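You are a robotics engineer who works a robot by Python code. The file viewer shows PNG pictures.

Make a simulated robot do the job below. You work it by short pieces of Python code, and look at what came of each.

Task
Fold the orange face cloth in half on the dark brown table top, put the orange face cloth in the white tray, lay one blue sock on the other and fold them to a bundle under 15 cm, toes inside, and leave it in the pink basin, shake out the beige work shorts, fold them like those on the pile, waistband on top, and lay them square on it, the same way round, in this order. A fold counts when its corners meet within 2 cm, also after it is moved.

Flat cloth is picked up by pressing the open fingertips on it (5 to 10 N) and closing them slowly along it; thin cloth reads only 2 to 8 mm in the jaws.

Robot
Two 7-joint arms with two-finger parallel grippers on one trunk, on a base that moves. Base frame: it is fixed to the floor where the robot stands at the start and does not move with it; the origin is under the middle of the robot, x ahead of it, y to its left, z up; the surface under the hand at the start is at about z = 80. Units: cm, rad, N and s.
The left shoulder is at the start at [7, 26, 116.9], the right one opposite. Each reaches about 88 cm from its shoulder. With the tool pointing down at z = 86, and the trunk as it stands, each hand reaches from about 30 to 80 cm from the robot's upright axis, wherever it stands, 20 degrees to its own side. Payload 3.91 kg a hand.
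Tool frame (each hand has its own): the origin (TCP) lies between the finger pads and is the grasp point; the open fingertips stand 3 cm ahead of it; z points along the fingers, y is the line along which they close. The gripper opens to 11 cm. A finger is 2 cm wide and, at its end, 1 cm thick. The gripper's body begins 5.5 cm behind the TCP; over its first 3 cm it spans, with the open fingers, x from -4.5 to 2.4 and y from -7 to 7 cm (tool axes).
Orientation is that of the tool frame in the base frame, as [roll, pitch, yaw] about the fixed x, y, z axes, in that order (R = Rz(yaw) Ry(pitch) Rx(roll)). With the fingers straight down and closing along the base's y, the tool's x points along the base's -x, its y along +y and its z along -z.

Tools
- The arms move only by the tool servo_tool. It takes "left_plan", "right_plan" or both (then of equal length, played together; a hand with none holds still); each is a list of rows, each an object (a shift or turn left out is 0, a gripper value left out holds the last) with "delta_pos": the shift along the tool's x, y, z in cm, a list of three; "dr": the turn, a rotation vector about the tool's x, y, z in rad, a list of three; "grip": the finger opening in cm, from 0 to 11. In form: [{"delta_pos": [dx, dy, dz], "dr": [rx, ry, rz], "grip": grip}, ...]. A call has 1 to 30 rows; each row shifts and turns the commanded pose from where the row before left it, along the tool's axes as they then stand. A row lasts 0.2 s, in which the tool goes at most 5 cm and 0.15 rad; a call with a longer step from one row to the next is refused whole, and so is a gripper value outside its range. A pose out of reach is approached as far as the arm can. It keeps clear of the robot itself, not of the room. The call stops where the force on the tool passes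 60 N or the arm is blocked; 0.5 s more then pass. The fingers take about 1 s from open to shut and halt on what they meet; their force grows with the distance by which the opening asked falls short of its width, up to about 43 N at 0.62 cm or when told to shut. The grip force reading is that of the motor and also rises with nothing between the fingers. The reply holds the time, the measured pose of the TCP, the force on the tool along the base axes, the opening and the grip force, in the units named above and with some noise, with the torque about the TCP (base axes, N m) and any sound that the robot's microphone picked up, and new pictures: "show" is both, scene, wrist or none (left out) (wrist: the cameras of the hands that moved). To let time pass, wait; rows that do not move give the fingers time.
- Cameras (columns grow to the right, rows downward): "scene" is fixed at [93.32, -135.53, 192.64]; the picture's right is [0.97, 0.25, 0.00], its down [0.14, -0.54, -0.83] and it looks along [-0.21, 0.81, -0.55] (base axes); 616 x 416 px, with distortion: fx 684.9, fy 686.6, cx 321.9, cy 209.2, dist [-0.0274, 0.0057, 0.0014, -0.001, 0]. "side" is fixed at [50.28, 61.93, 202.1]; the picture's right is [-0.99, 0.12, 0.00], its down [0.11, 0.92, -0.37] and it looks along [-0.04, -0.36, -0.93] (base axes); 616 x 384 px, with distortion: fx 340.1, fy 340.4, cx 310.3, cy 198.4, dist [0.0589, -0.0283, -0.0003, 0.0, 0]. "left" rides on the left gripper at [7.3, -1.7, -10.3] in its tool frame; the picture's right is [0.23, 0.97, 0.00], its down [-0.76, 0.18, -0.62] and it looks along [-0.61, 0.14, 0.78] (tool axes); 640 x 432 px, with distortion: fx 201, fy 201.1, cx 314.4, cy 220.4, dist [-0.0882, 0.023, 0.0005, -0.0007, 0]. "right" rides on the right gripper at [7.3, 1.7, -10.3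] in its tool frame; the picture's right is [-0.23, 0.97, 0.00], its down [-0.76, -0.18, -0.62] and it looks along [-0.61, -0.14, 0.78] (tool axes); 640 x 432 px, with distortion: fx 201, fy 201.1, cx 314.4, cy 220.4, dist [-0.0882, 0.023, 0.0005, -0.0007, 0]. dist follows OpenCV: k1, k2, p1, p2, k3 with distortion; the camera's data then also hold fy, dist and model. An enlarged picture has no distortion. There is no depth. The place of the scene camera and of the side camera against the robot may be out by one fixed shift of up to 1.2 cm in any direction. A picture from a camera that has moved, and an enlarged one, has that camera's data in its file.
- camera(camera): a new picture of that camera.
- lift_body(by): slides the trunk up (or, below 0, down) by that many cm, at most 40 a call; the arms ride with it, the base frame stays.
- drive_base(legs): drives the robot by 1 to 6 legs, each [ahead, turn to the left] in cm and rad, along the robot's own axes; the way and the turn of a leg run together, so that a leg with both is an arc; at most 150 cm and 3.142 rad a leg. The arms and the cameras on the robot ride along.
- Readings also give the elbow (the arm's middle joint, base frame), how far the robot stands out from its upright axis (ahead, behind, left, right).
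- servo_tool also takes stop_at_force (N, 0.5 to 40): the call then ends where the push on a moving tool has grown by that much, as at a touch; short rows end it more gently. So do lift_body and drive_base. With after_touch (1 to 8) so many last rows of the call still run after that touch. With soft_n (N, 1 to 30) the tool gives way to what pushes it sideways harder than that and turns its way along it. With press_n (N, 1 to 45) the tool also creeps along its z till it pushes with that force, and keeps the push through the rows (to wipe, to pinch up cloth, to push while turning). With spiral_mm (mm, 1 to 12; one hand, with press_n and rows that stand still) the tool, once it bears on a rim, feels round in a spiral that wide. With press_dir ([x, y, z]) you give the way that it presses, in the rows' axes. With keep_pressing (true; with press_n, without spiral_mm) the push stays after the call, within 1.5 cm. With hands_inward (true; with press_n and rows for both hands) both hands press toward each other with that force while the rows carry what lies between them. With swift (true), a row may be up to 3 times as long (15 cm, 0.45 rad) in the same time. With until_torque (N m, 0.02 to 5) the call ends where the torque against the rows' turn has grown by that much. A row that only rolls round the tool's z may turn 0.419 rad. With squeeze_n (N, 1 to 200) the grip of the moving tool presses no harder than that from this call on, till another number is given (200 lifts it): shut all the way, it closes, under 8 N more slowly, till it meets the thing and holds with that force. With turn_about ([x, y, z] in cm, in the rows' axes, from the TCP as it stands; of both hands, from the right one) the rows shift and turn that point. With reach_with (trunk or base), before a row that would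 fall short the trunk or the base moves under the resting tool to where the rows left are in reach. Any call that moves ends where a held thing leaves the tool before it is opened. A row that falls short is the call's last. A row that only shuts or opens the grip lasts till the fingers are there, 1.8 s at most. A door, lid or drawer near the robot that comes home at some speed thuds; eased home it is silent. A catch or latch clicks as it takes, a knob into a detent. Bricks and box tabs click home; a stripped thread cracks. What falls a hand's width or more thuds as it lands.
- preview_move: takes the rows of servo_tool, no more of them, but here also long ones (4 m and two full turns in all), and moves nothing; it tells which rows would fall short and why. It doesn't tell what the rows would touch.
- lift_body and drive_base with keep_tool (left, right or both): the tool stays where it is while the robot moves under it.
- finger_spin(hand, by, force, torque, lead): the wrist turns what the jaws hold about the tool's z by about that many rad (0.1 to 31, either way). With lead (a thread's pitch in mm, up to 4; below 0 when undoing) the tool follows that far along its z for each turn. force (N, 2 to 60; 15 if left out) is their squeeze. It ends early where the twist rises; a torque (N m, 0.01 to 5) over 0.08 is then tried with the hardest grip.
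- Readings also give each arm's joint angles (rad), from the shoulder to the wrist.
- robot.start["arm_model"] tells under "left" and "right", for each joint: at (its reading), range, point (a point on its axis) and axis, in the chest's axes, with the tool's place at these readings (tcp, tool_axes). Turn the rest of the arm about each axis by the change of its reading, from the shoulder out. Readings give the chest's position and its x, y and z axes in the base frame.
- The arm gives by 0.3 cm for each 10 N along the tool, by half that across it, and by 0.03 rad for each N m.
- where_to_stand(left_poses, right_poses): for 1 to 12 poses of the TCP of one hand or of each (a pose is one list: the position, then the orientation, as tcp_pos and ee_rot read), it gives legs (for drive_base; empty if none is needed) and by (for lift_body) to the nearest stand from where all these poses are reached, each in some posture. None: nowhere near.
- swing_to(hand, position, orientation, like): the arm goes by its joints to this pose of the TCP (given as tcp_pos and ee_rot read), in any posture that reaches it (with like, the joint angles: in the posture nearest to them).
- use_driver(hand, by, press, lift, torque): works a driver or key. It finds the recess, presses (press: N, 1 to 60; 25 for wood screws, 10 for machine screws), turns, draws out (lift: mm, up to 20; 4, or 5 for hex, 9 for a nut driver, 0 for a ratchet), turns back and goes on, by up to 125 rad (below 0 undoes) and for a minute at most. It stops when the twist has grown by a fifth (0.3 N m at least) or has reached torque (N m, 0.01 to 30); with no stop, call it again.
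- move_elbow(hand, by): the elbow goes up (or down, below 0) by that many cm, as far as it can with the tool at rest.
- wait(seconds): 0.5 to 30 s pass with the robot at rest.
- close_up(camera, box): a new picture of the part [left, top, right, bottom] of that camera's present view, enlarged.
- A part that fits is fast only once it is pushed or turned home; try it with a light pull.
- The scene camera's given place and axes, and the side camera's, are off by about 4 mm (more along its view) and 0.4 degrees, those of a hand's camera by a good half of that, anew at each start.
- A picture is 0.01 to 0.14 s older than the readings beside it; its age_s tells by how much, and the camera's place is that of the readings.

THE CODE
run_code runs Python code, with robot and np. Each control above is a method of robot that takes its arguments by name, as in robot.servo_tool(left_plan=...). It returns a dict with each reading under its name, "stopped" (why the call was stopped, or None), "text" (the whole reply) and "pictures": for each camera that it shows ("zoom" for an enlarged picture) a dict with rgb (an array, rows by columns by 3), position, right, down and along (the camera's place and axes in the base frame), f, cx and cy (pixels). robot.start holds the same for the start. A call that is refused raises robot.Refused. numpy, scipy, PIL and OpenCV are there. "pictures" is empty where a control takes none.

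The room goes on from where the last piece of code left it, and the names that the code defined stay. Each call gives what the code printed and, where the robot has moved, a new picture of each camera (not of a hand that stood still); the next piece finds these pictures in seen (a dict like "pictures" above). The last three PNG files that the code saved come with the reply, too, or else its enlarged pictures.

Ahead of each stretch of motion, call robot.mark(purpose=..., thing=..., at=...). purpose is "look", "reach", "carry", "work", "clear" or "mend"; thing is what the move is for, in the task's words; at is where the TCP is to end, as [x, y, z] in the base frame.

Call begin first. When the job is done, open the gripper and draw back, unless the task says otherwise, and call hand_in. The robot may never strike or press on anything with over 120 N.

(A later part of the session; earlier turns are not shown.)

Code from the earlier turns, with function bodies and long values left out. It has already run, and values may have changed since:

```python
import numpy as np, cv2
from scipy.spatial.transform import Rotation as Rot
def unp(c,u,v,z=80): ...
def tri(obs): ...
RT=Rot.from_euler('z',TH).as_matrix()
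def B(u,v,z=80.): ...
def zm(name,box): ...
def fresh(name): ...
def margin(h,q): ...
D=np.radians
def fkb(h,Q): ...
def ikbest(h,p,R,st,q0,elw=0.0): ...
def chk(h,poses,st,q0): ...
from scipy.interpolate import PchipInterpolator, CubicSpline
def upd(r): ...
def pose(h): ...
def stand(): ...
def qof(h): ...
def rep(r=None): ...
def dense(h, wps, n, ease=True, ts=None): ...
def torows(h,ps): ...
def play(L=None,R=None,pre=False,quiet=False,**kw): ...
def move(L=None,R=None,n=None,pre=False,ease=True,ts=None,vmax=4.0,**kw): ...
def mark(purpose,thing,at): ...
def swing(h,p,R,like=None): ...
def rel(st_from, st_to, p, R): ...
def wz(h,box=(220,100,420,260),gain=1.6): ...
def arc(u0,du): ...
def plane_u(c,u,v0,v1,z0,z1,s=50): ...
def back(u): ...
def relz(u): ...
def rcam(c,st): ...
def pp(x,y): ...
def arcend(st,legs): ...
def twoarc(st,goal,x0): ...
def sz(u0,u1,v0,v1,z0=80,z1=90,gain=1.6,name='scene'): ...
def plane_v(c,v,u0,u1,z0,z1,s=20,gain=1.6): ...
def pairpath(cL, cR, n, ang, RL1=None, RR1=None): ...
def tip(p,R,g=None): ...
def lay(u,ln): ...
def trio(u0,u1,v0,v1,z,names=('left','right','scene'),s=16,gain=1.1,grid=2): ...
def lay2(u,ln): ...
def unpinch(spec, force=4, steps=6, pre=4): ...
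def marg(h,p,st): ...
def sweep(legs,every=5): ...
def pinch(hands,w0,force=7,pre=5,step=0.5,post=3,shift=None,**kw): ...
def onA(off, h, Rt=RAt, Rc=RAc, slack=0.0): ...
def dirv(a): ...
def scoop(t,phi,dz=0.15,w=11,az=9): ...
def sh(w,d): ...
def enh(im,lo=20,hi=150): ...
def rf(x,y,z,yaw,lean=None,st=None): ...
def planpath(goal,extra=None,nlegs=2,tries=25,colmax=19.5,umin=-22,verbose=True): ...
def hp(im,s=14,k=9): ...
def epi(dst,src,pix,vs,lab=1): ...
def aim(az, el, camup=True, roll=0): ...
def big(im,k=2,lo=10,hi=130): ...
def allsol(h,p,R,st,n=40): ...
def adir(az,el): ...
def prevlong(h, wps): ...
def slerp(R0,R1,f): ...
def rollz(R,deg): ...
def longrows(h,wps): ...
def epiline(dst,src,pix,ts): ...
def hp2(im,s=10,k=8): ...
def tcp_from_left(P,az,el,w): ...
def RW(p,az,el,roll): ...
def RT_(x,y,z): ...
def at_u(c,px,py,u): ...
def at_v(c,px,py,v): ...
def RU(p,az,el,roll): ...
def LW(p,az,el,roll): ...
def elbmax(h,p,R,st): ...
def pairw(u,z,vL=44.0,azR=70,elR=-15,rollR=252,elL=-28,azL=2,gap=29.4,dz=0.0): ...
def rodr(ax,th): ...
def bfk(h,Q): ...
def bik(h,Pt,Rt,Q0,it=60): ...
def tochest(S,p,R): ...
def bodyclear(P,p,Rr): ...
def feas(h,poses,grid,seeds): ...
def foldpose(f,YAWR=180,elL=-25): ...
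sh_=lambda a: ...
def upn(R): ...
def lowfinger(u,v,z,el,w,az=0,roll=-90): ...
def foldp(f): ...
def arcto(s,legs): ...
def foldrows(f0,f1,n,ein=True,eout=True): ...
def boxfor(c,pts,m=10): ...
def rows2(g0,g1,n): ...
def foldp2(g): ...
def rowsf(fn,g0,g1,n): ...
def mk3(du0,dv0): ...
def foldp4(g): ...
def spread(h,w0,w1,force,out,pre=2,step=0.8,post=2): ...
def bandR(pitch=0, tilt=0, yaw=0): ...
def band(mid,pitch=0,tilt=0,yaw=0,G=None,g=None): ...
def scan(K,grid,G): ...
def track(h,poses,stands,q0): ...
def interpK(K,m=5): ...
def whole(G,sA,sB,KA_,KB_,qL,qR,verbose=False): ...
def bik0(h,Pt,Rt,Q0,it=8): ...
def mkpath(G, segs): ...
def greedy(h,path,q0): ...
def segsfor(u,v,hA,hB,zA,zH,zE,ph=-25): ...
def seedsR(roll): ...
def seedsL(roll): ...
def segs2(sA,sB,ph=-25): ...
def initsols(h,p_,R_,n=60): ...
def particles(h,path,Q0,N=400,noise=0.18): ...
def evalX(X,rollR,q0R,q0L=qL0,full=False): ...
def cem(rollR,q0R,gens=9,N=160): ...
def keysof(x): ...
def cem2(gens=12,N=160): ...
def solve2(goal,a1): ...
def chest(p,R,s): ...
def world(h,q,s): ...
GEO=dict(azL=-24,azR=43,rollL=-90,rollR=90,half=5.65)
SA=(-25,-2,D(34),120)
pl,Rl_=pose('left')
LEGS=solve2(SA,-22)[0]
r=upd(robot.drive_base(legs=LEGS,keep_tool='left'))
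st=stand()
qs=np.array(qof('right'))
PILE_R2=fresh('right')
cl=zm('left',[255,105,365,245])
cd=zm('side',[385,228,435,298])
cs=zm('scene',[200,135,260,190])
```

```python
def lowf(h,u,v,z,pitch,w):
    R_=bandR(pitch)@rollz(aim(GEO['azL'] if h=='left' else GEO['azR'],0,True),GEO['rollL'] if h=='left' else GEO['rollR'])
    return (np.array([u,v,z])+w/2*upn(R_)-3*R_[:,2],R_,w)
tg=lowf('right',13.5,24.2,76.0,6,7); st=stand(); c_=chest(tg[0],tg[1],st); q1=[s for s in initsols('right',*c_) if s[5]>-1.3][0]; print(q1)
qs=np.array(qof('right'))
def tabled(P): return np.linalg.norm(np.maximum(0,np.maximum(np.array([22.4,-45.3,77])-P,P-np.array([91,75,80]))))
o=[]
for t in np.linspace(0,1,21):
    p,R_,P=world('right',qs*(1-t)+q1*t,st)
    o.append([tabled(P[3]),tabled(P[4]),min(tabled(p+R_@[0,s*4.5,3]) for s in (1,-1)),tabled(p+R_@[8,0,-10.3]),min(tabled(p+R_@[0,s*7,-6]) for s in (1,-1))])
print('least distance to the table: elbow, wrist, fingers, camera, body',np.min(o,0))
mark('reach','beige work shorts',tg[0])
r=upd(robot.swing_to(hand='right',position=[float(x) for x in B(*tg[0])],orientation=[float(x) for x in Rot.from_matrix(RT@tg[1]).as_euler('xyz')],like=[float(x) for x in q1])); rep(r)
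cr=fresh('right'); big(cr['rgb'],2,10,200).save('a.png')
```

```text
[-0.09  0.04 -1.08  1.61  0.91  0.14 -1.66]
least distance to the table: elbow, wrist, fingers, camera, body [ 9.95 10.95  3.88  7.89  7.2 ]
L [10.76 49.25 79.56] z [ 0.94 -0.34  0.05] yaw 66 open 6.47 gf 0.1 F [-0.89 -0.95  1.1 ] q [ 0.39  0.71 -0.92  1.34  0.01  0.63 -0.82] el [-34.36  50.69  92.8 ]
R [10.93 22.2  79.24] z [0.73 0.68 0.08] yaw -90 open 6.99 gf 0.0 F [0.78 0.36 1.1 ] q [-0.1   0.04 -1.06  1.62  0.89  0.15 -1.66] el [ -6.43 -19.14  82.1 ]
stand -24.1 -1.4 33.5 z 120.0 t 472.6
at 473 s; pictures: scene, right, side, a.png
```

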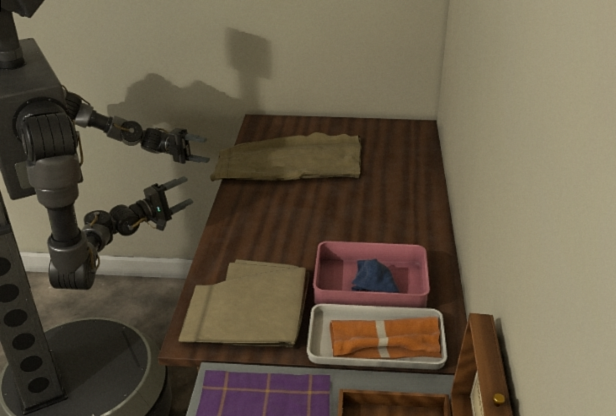

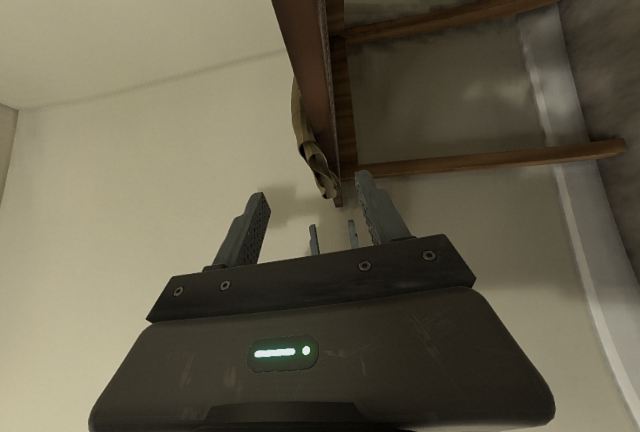

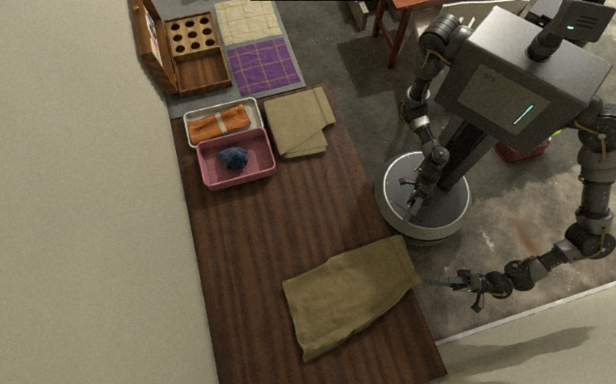

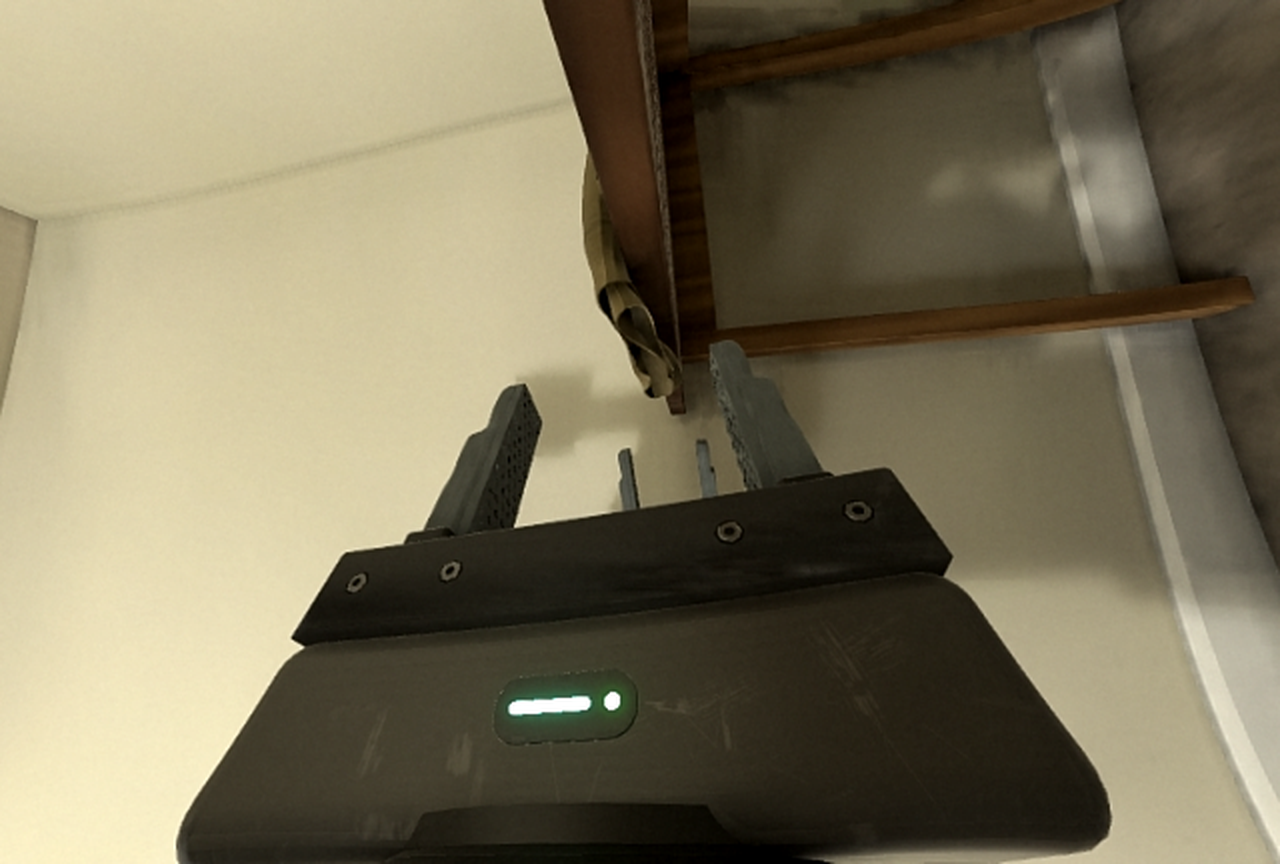

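```python
WL=[(17.3,46.6,75.2,7,7.5),(20.6,45.2,75.6,7,7.5),(21.7,44.8,76.3,7,7.3),(21.6,44.8,77.4,6,6.5),(20.8,44.9,78.9,3,5.5),(20.8,44.9,80.3,-2,4.6),(21.4,44.7,81.2,-6,4.2),(22.5,44.3,81.4,-8,4)]
WR=[(17.5,28.2,76.2,6,7),(20.4,31.0,76.6,6,7),(21.3,31.9,77.3,6,6.8),(21.3,31.9,78.2,5,6.2),(21.0,31.8,79.3,3,5.3),(21.0,31.8,80.4,-2,4.5),(21.5,32.2,81.2,-6,4.2),(22.9,33.2,81.4,-8,4)]
Lw=[lowf('left',*w) for w in WL]; Rw=[lowf('right',*w) for w in WR]
ts=np.cumsum([3,3,2,2,2.5,2.5,2,2.5])
r=move(L=Lw,R=Rw,n=22,ts=ts,pre=True)
if 'every row' in r['text']:
    mark('reach','beige work shorts',Lw[-1][0])
    move(L=Lw,R=Rw,n=22,ts=ts)
    cl=zm('left',[230,90,400,260]); big(cl['rgb'],2,0,170).save('a.png')
    cr=zm('right',[220,90,390,260]); big(cr['rgb'],2,0,170).save('b.png')
    cd=zm('side',[375,220,445,300]); big(cd['rgb'],2,10,160).save('c.png')
```

```text
every row is in reach
{'left_plan': (np.float64(1.28), np.float64(0.035), 22), 'right_plan': (np.float64(1.85), np.float64(0.034), 22)}
left joints allow a turn about the tool's z of: [2.967, -4.538] | right joints allow a turn about the tool's z of: [0.349, -1.92]
L [20.08 45.48 83.74] z [ 0.91 -0.4  -0.12] yaw -90 open 3.98 gf 0.1 F [-1.15 -0.7   0.7 ] q [ 0.65  0.63 -1.01  1.38 -0.21  0.34 -0.73] el [-26.7   52.51  95.4 ]
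R [21.05 31.08 83.66] z [ 0.72  0.68 -0.1 ] yaw 91 open 4.0 gf 0.2 F [0.9  0.44 0.4 ] q [ 0.15 -0.09 -0.87  1.59  0.73 -0.27 -1.55] el [ -0.81 -10.33  83.19]
stand -24.1 -1.4 33.5 z 120.0 t 478.3
at 478 s; pictures: scene, right, left, side, a.png, b.png, c.png
```

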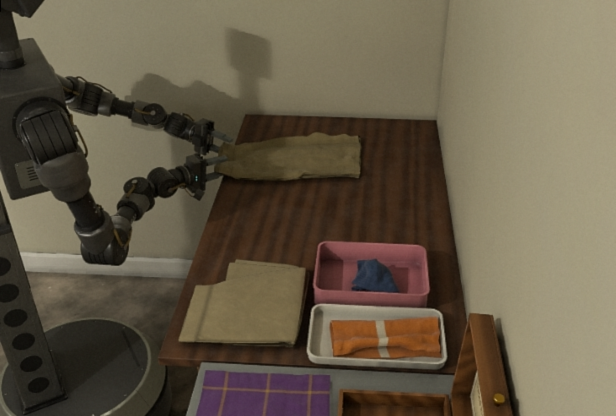

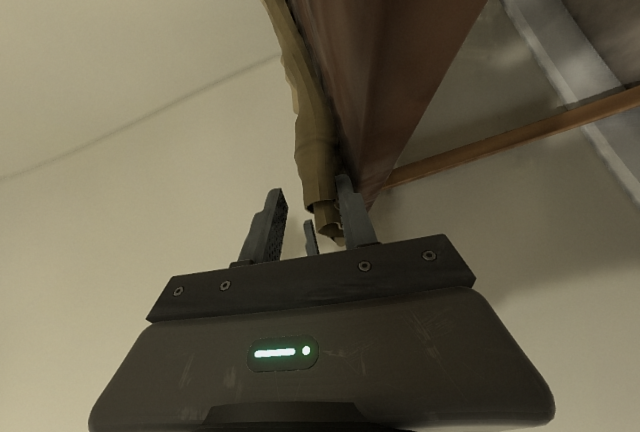

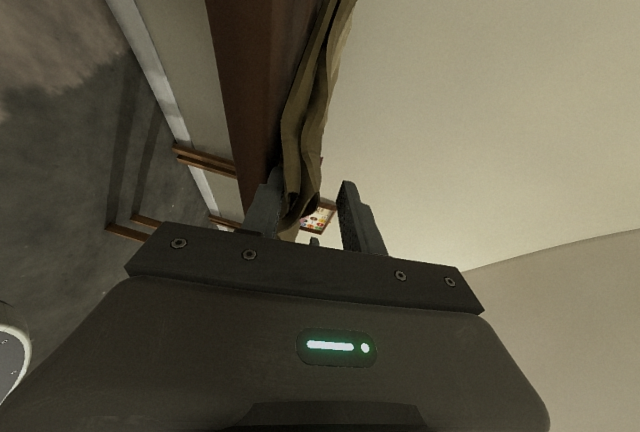

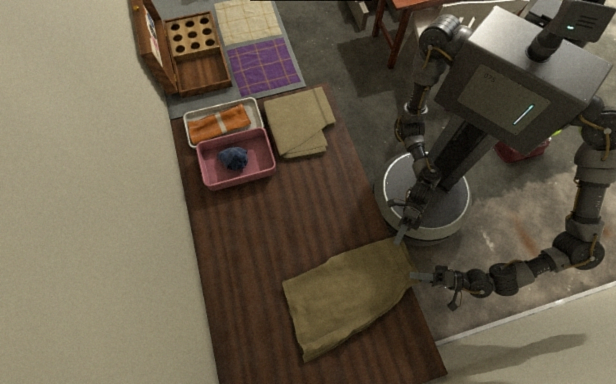

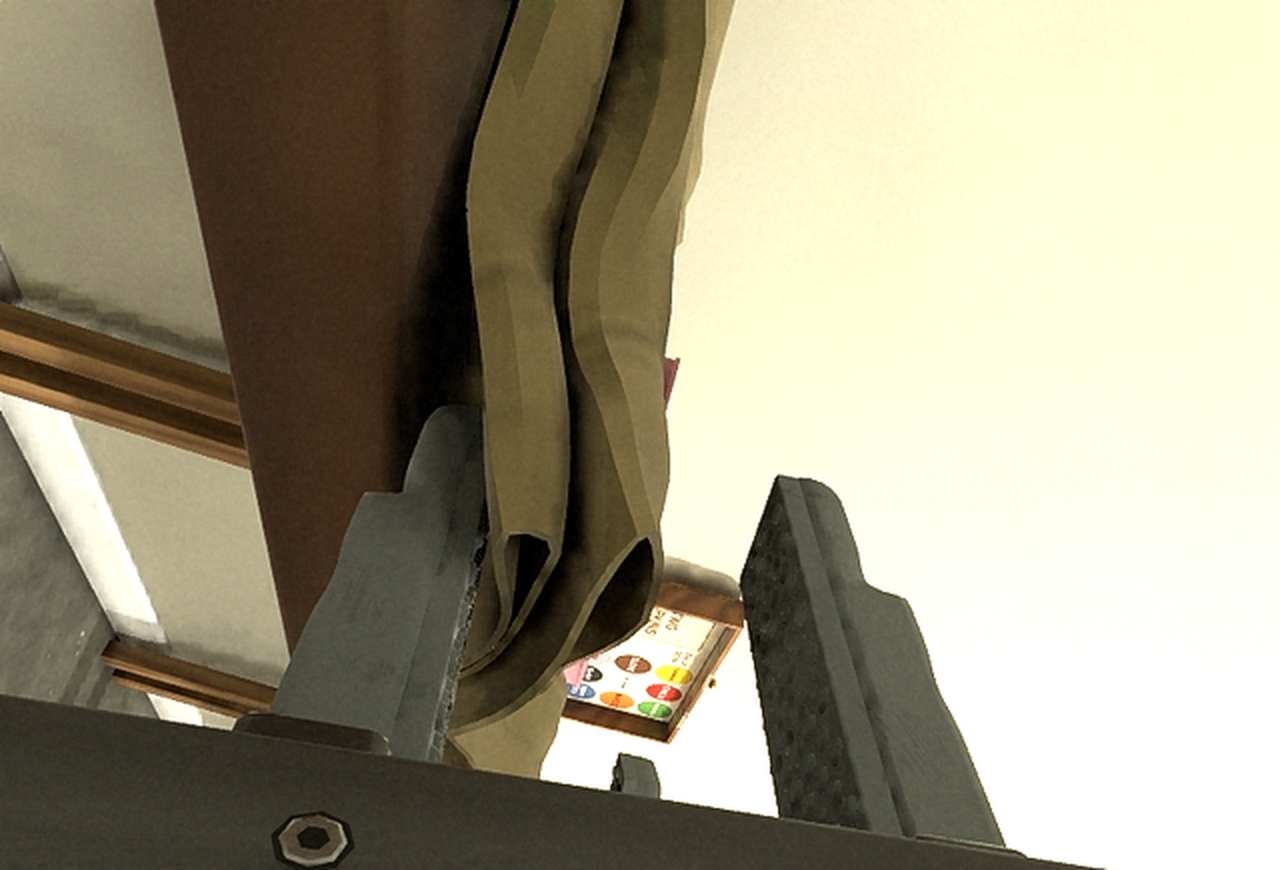

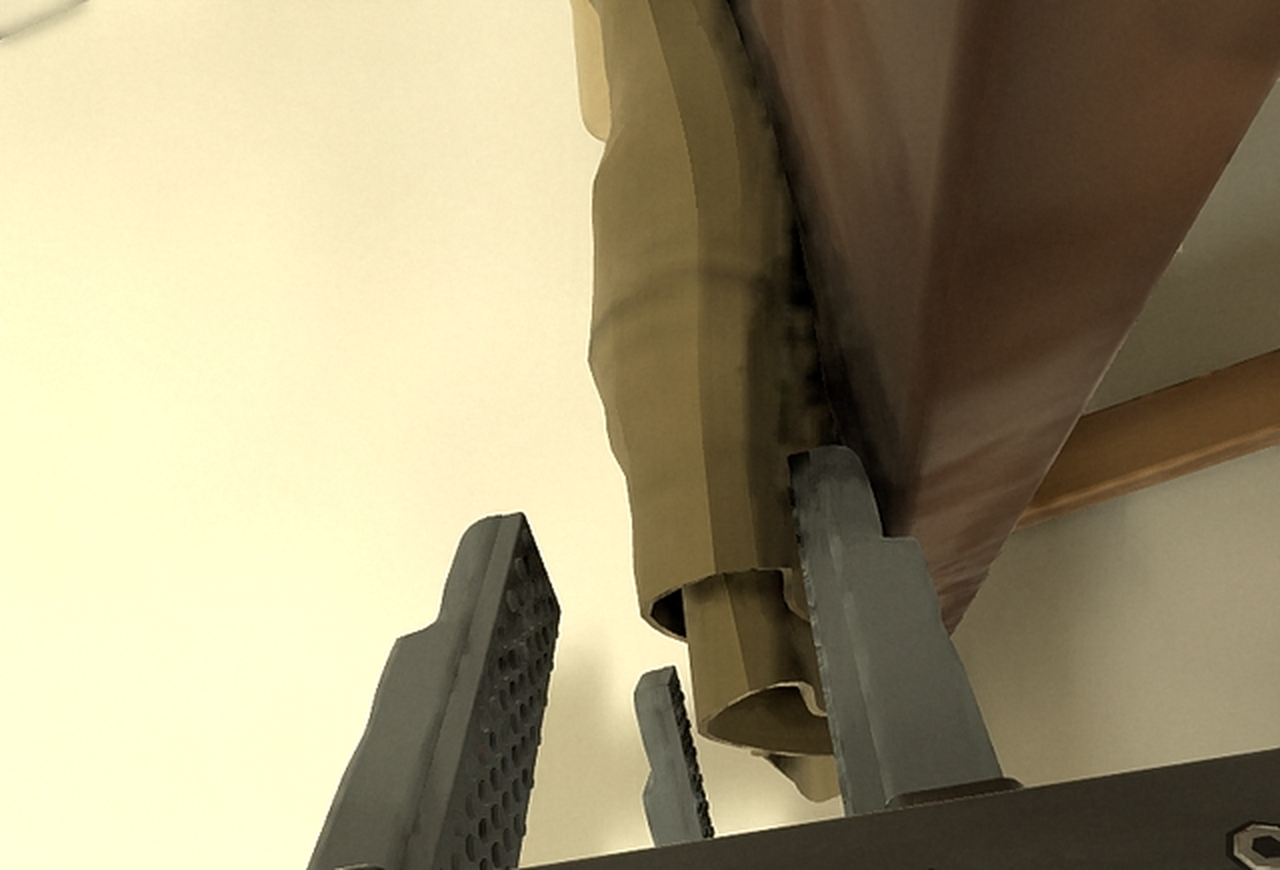

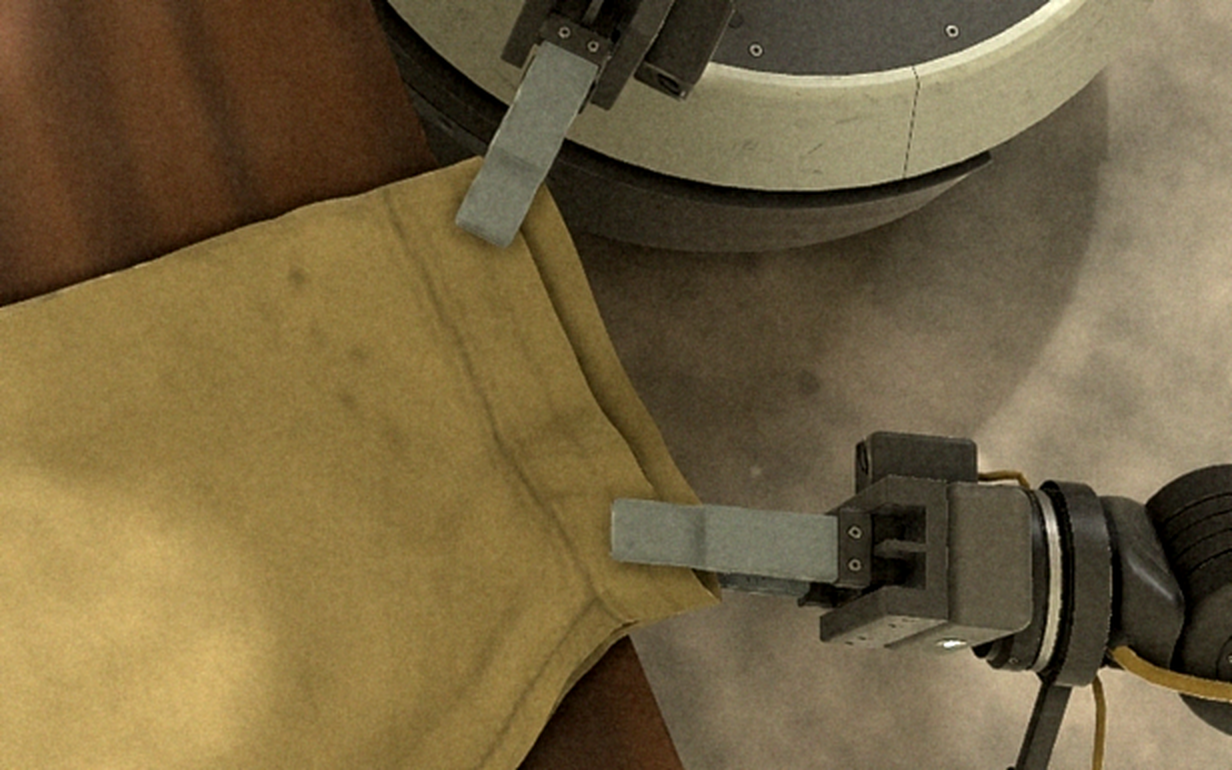

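```python
print('upper corner',tri([(cl,650/2,538/2),(cd,720/2,597/2)]),'lower corner',at_v(cl,525,535,47.6),at_v(cl,525,535,47.0))
print('crease outer',tri([(cr,700/2,577/2),(cd,480/2,156/2)]),'crease inner',at_v(cr,755,690,29.9),'band line',at_v(cr,700,272,29.4))
print('lowest layer at right finger',[unp(cr,x/2,y/2,81.6) for x,y in [(788,600),(810,700)]])
print('top rim',[unp(cd,x/2,y/2,82.8) for x,y in [(525,235),(575,360),(625,440),(655,495)]])
```

```text
upper corner (array([20.08, 47.29, 83.51]), [np.float64(0.07279092623484196), np.float64(0.07279092623485063)]) lower corner [19.47 47.6  82.19] [19.89 47.   82.13]
crease outer (array([21.54, 29.86, 83.11]), [np.float64(0.28833036514673543), np.float64(0.2883303651467396)]) crease inner [19.8  29.9  82.97] band line [24.6  29.4  82.07]
lowest layer at right finger [array([120.48, 487.2 ,  81.6 ]), array([  9.33, -60.46,  81.6 ])]
top rim [array([21.3 , 33.03, 82.8 ]), array([21.36, 37.88, 82.8 ]), array([20.78, 41.1 , 82.8 ]), array([20.54, 43.23, 82.8 ])]
at 478 s; pictures: none, as the robot has not moved
```

```python
ws=[3.1,2.2,1.3,0.5,0.0]
def closing(h,u,v,z,pitch):
    o=[]
    for w in ws:
        p_,R_,_=lowf(h,u,v,z,pitch,max(w,0.6)); o.append((p_,R_,w))
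    return o
Lr=closing('left',22.5,44.3,81.4,-8); Lr+=[Lr[-1]]*12
Rr=[lowf('right',22.9,33.2,81.4,-8,4)]*6+[lowf('right',22.9+1.2*s,33.2+0.4*s,81.4,-8,4) for s in (0.3,0.7,1.0)]+closing('right',24.1,33.6,81.4,-8); Rr+=[Rr[-1]]*3
r=play(Lr,Rr,pre=True)
if 'every row' in r['text']:
    mark('reach','beige work shorts',Rr[-1][0])
    play(Lr,Rr)
    cl=zm('left',[230,90,400,260]); big(cl['rgb'],2,0,170).save('a.png')
    cr=zm('right',[220,90,390,260]); big(cr['rgb'],2,0,170).save('b.png')
    cd=zm('side',[375,220,445,300]); big(cd['rgb'],2,10,160).save('c.png')
```

```text
every row is in reach
{'left_plan': (np.float64(0.45), np.float64(0.004), 17), 'right_plan': (np.float64(0.51), np.float64(0.003), 17)}
left_mean force: [-0.74, -1.14, 0.99] | right_mean force: [0.6, 0.11, 0.53] | left joints allow a turn about the tool's z of: [2.967, -4.538] | right joints allow a turn about the tool's z of: [0.349, -2.094]
L [19.84 45.53 82.07] z [ 0.9  -0.41 -0.13] yaw -90 open 0.62 gf 12.6 F [-0.91 -1.05  1.  ] q [ 0.64  0.62 -1.02  1.33 -0.21  0.38 -0.74] el [-26.48  52.06  95.  ]
R [21.94 31.57 81.98] z [ 0.72  0.68 -0.11] yaw 91 open 0.61 gf 16.6 F [ 0.8  -0.05  0.5 ] q [ 0.16 -0.09 -0.86  1.51  0.7  -0.24 -1.5 ] el [-0.31 -9.81 83.4 ]
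stand -24.1 -1.4 33.5 z 120.0 t 492.1
at 494 s; pictures: scene, right, left, side, a.png, b.png, c.png
```

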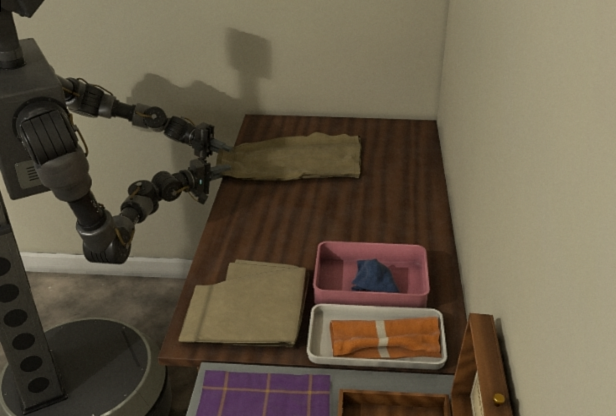

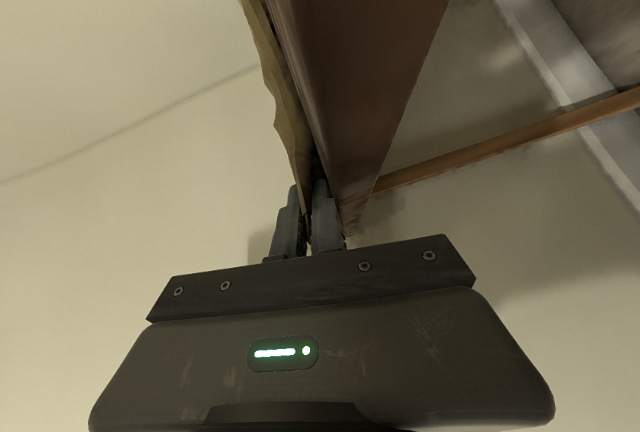

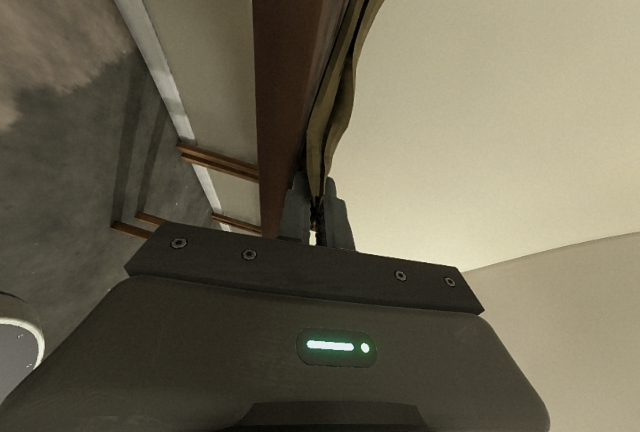

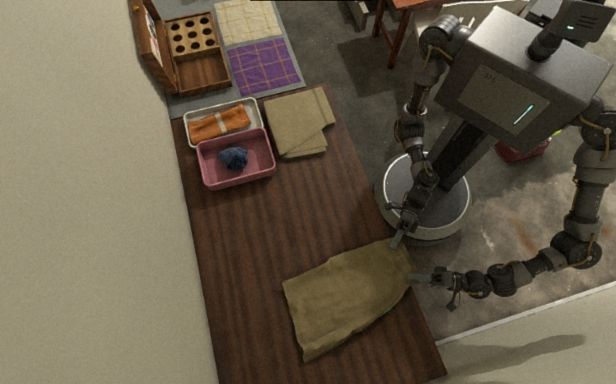

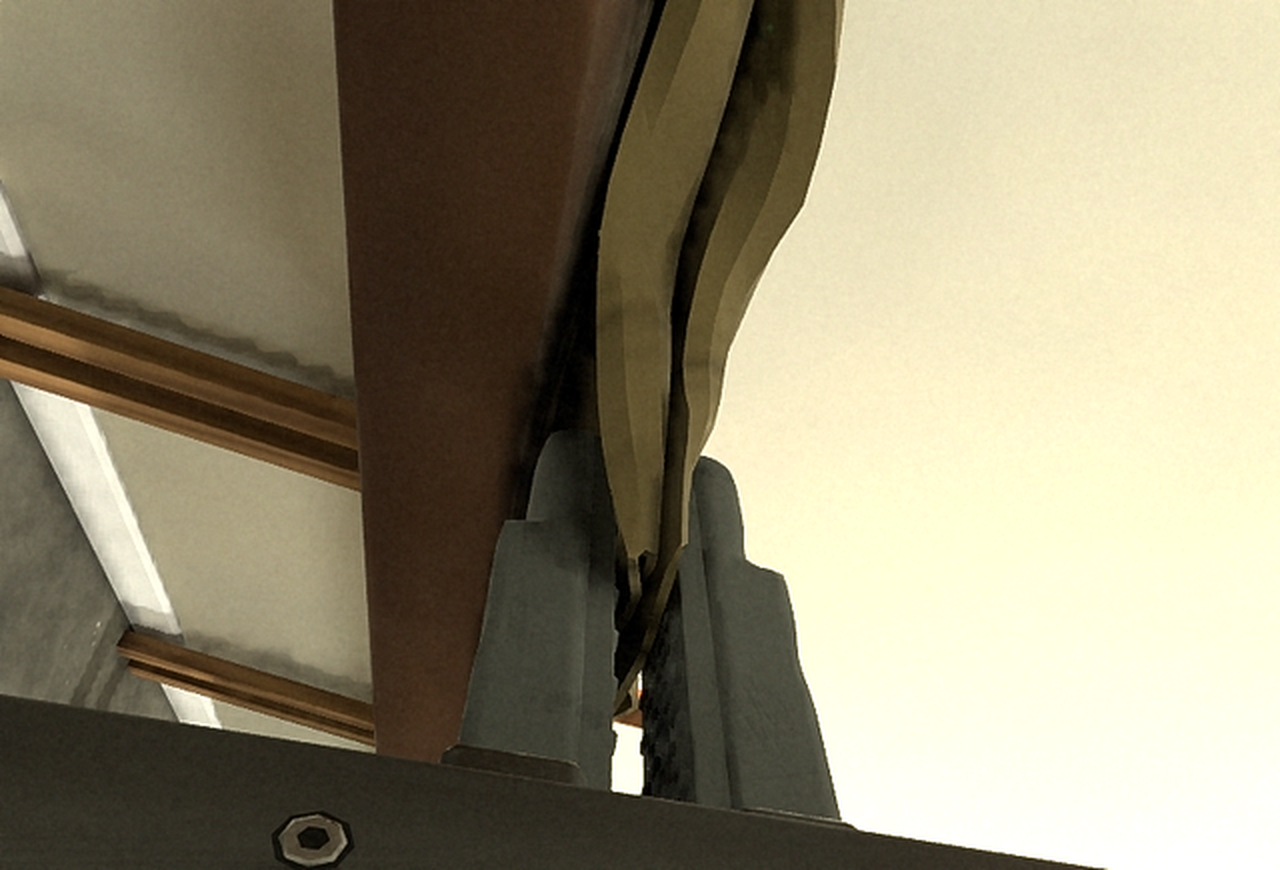

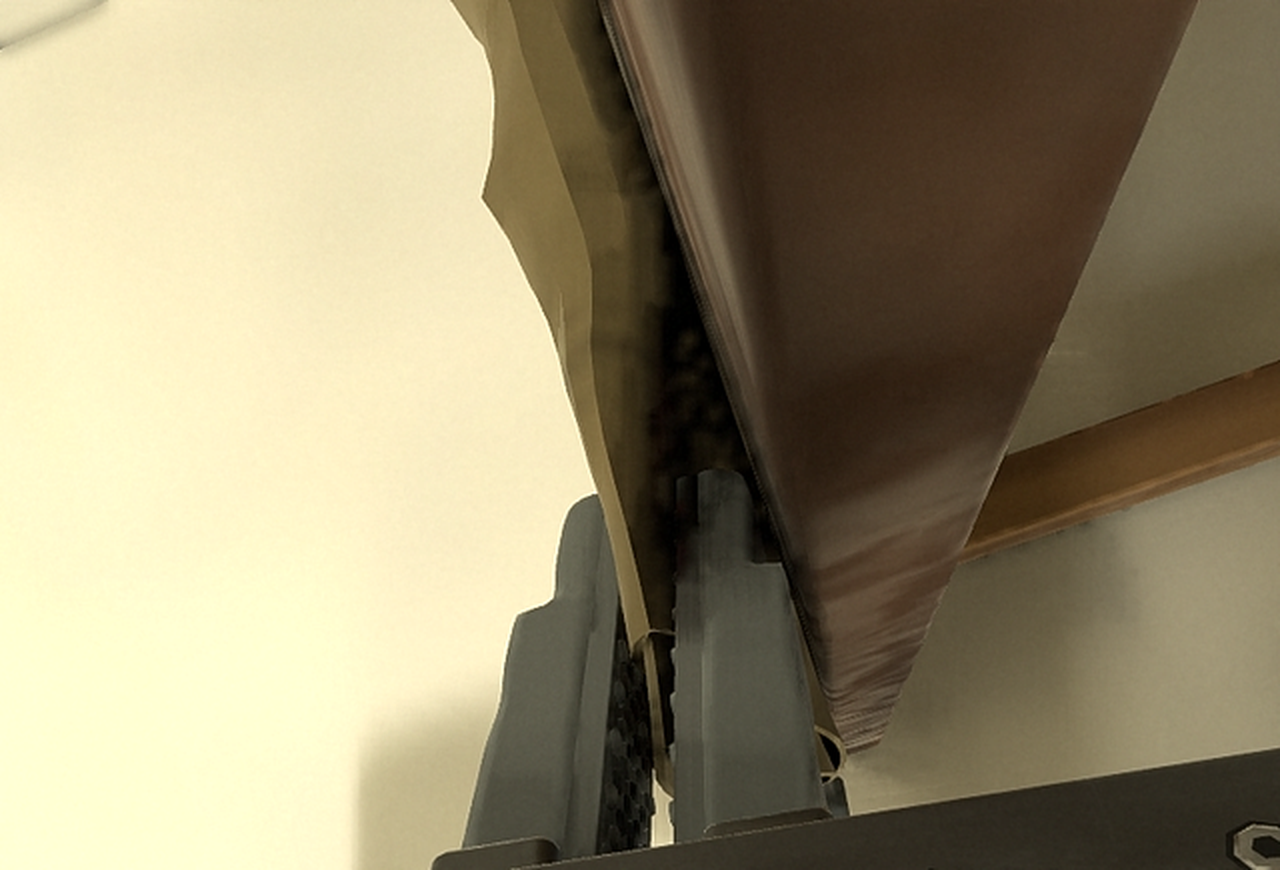

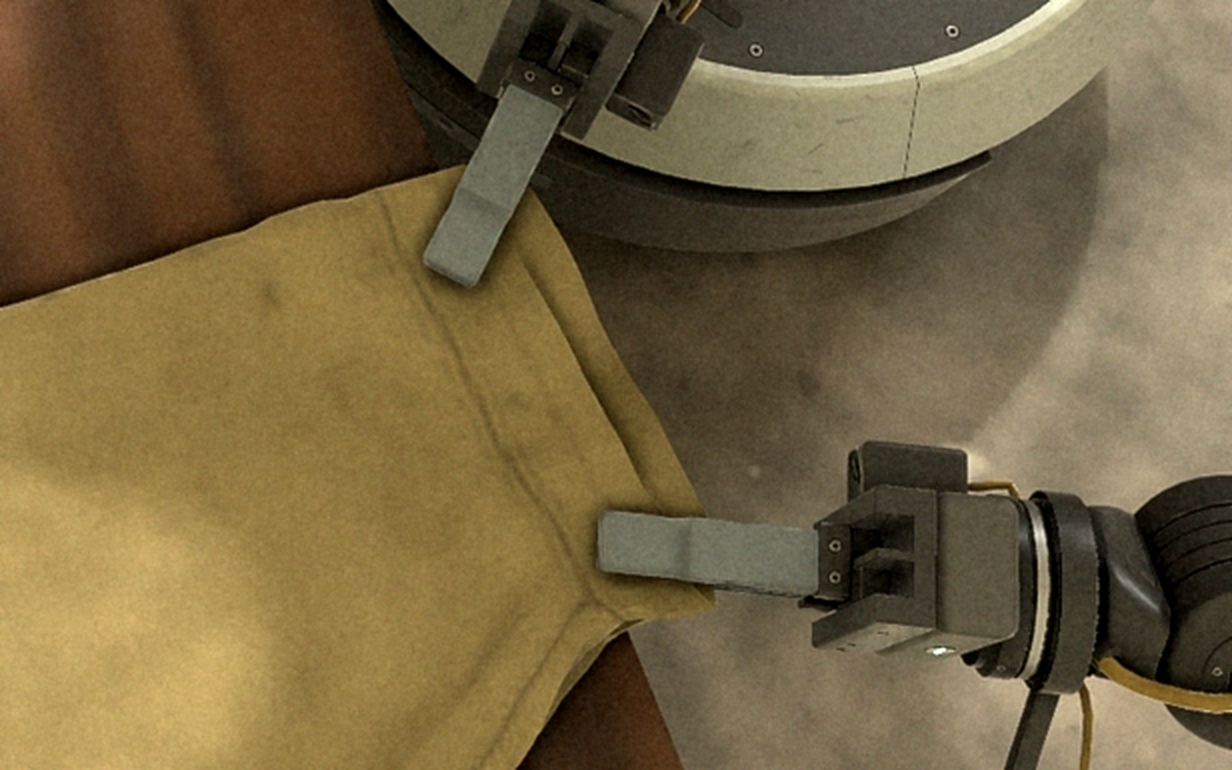

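```python
O0=np.array([23.3,38.95,81.7]); R0b=bandR(-8)
HB_={}
for h in ('left','right'):
    p,R_=pose(h); HB_[h]=(R0b.T@(p-O0),R0b.T@R_); print(h,'tip',p+3*R_[:,2])
def bandp(mid,pitch,tilt,yaw):
    Rb_=bandR(pitch,tilt,yaw); return [(np.array(mid,float)+Rb_@HB_[h][0],Rb_@HB_[h][1],None) for h in ('left','right')]
def bandnow():
    p,R_=pose('left'); Rb_=R_@HB_['left'][1].T; mid=(p-Rb_@HB_['left'][0]+pose('right')[0]-Rb_@HB_['right'][0])/2
    y,pp,x=None,None,None
    a=Rot.from_matrix(Rb_).as_euler('ZXY',degrees=True); return np.r_[mid,-a[2],-a[1],a[0]]
def bandrows(keys,n,ts=None,ein=True,eout=True):
    K=np.array([bandnow()]+[np.ravel(np.hstack(k)) for k in keys],float)
    d=np.maximum(np.linalg.norm(np.diff(K[:,:3],axis=0),axis=1),0.4*np.linalg.norm(np.diff(K[:,3:],axis=0),axis=1)) if ts is None else np.array(ts,float)
    t=np.r_[0,np.cumsum(d)]/d.sum(); f=PchipInterpolator(t,K)
    w=np.ones(n); m=min(4,n/3)
    if ein: w=np.minimum(w,(np.arange(n)+1)/m)
    if eout: w=np.minimum(w,(n-np.arange(n))/m)
    s=np.minimum(np.cumsum(w)/w.sum(),1); P=[bandp(k[:3],*k[3:]) for k in f(s)]
    return [p[0] for p in P],[p[1] for p in P]
print(bandnow())
st=stand(); HBh=D(-13); dh=st[2]-HBh
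def toA(mid,yaw): 
    q=Rot.from_euler('z',dh).apply([mid[0]-st[0],mid[1]-st[1],0]); return (st[0]+q[0],st[1]+q[1],mid[2]),yaw+np.degrees(dh)
mA,yA=toA((22.5,-23.3,129),-10); print(mA,yA)
for k1 in [((26,33,98),-26,3,16),((26,31,100),-28,3,24)]:
    Lr,Rr=bandrows([k1,(mA,-34,10,yA)],26); r=play(Lr,Rr,pre=True)
    for h,rows in (('left',Lr),('right',Rr)):
        o=greedy(h,[chest(p,R_,st) for p,R_,_ in rows],qof(h)); print(h,sh_([m for _,m in o]),'%.2f'%min(m for _,m in o),o[-1][0], 'elbow/table %.1f'%min(tabled(world(h,q,st)[2][3]) for q,_ in o))
```

```text
left tip [22.55 44.29 81.68]
right tip [24.12 33.62 81.66]
[23.3  38.95 81.7  -8.   -0.   -0.  ]
(np.float64(23.88003368289379), np.float64(17.346483626866007), 129) 36.517750225073385
every row is in reach
{'left_plan': (np.float64(2.44), np.float64(0.064), 26), 'right_plan': (np.float64(2.5), np.float64(0.064), 26)}
left ########################## 0.28 [ 2.54  0.16 -1.72  2.17 -1.03 -0.35  2.08] elbow/table 48.6
right ########################## 0.25 [ 2.22  0.94 -1.42  2.14 -1.    0.16  0.99] elbow/table 10.0
every row is in reach
{'left_plan': (np.float64(2.47), np.float64(0.076), 26), 'right_plan': (np.float64(2.52), np.float64(0.076), 26)}
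left ########################## 0.26 [ 2.54  0.16 -1.73  2.17 -1.02 -0.34  2.08] elbow/table 46.8
right ########################## 0.28 [ 2.19  0.94 -1.37  2.14 -1.02  0.16  0.99] elbow/table 10.0
at 499 s; pictures: scene, side
```

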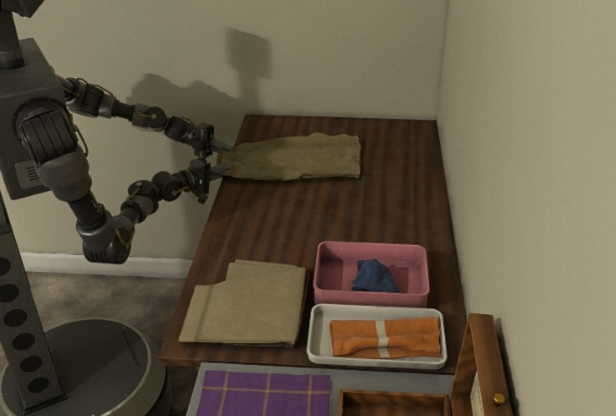

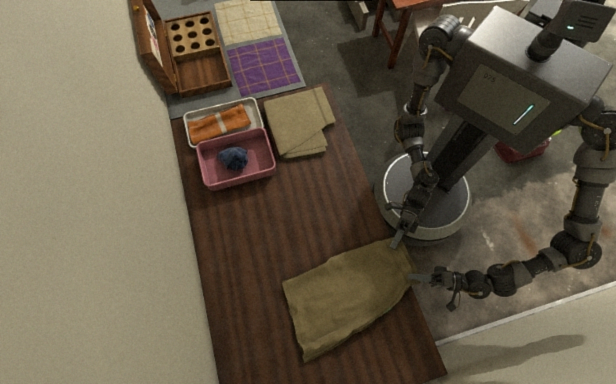

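```python
KLAY=[((22.5,-23.3,129),-34,10,-10),((32,-24,125),-38,10,-10),((41,-26,119),-42,8,-8),((47,-29,112),-40,4,-4),((50,-31.4,107.5),-36,0,0),((44,-31.4,102),-34,0,0),((36,-31.4,94),-30,0,0),((30,-31.4,84.8),-24,0,1)]
def layposes(K,m=4):
    K=np.array([np.ravel(np.hstack(k)) for k in K]); o=[]
    for a,b in zip(K[:-1],K[1:]):
        for t in np.arange(m)/m: k=a*(1-t)+b*t; o.append(bandp(k[:3],*k[3:]))
    return o+[bandp(K[-1][:3],*K[-1][3:])]
PP=layposes(KLAY)
for hb in (-10,-13,-16,-19):
    sB=(st[0],st[1],D(hb),120); out=[]
    for i,(h,q0) in enumerate((('left',[2.54,0.16,-1.72,2.17,-1.03,-0.35,2.08]),('right',[2.22,0.94,-1.42,2.14,-1,0.16,0.99]))):
        o=greedy(h,[chest(p[i][0],p[i][1],sB) for p in PP],q0); out.append('%s %.2f (end %.2f) elbow z min %.0f'%(sh_([m for _,m in o]),min(m for _,m in o),o[-1][1],min(world(h,q,sB)[2][3][2] for q,_ in o)))
    print(hb,out)
p,R_,_=PP[-1][1]; print('right body low corners',[(p+R_@[x,y,z]).round(1) for x in (-4.5,2.4) for y in (-6,6) for z in (-5.5,) if (p+R_@[x,y,z])[2]<86],'cam',p+R_@[8,1.7,-10.3])
p,R_,_=PP[-1][0]; print('left body low corners',[(p+R_@[x,y,z]).round(1) for x in (-4.5,2.4) for y in (-6,6) for z in (-5.5,) if (p+R_@[x,y,z])[2]<86],'cam',p+R_@[8,-1.7,-10.3])
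```

```text
-10 ['############################# 0.21 (end 0.21) elbow z min 109', '############################# 0.33 (end 0.90) elbow z min 108']
-13 ['############################# 0.25 (end 0.25) elbow z min 109', '############################# 0.37 (end 0.91) elbow z min 107']
-16 ['############################# 0.29 (end 0.29) elbow z min 108', '############################# 0.31 (end 0.91) elbow z min 107']
-19 ['############################# 0.20 (end 0.34) elbow z min 107', '############################# 0.13 (end 0.90) elbow z min 106']
right body low corners [array([ 20. , -39.4,  82.9]), array([ 24.3, -44.4,  81. ])] cam [ 26.52 -51.72  84.78]
left body low corners [array([ 18. , -26.9,  83.5]), array([ 20.5, -20.5,  82.3])] cam [ 20.21 -13.46  87.06]
at 499 s; pictures: none, as the robot has not moved
```

```python
HBh=D(-14); dh=st[2]-HBh
mA,yA=toA((22.5,-23.3,129),-10)
Lr,Rr=bandrows([((27,33,99),-26,3,18),(mA,-34,10,yA)],28); r=play(Lr,Rr,pre=True)
if 'every row' in r['text']:
    mark('carry','beige work shorts',Lr[-1][0])
    play(Lr,Rr)
    cs=zm('scene',[130,10,380,220]); big(cs['rgb'],2,10,200).save('a.png')
    cd=zm('side',[300,110,480,290]); big(cd['rgb'],2,10,200).save('b.png')
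```

```text
every row is in reach
{'left_plan': (np.float64(2.24), np.float64(0.058), 28), 'right_plan': (np.float64(2.33), np.float64(0.058), 28)}
left joints allow a turn about the tool's z of: [5.061, -0.873] | right joints allow a turn about the tool's z of: [1.92, -3.84]
L [ 17.07  21.68 129.68] z [ 0.9   0.07 -0.44] yaw -39 open 0.62 gf 12.7 F [-0.25 -0.77 -0.4 ] q [ 2.45  0.18 -1.6   2.17 -1.18 -0.35  2.08] el [-14.68  40.59 149.1 ]
R [ 26.96  11.71 131.08] z [ 0.11  0.84 -0.52] yaw 142 open 0.61 gf 16.9 F [ 0.79 -0.15 -1.  ] q [ 1.96  0.88 -1.03  2.13 -1.24  0.13  0.96] el [ 30.95 -28.68 131.4 ]
stand -24.1 -1.4 33.5 z 120.0 t 510.1
at 511 s; pictures: scene, right, left, side, a.png, b.png
```

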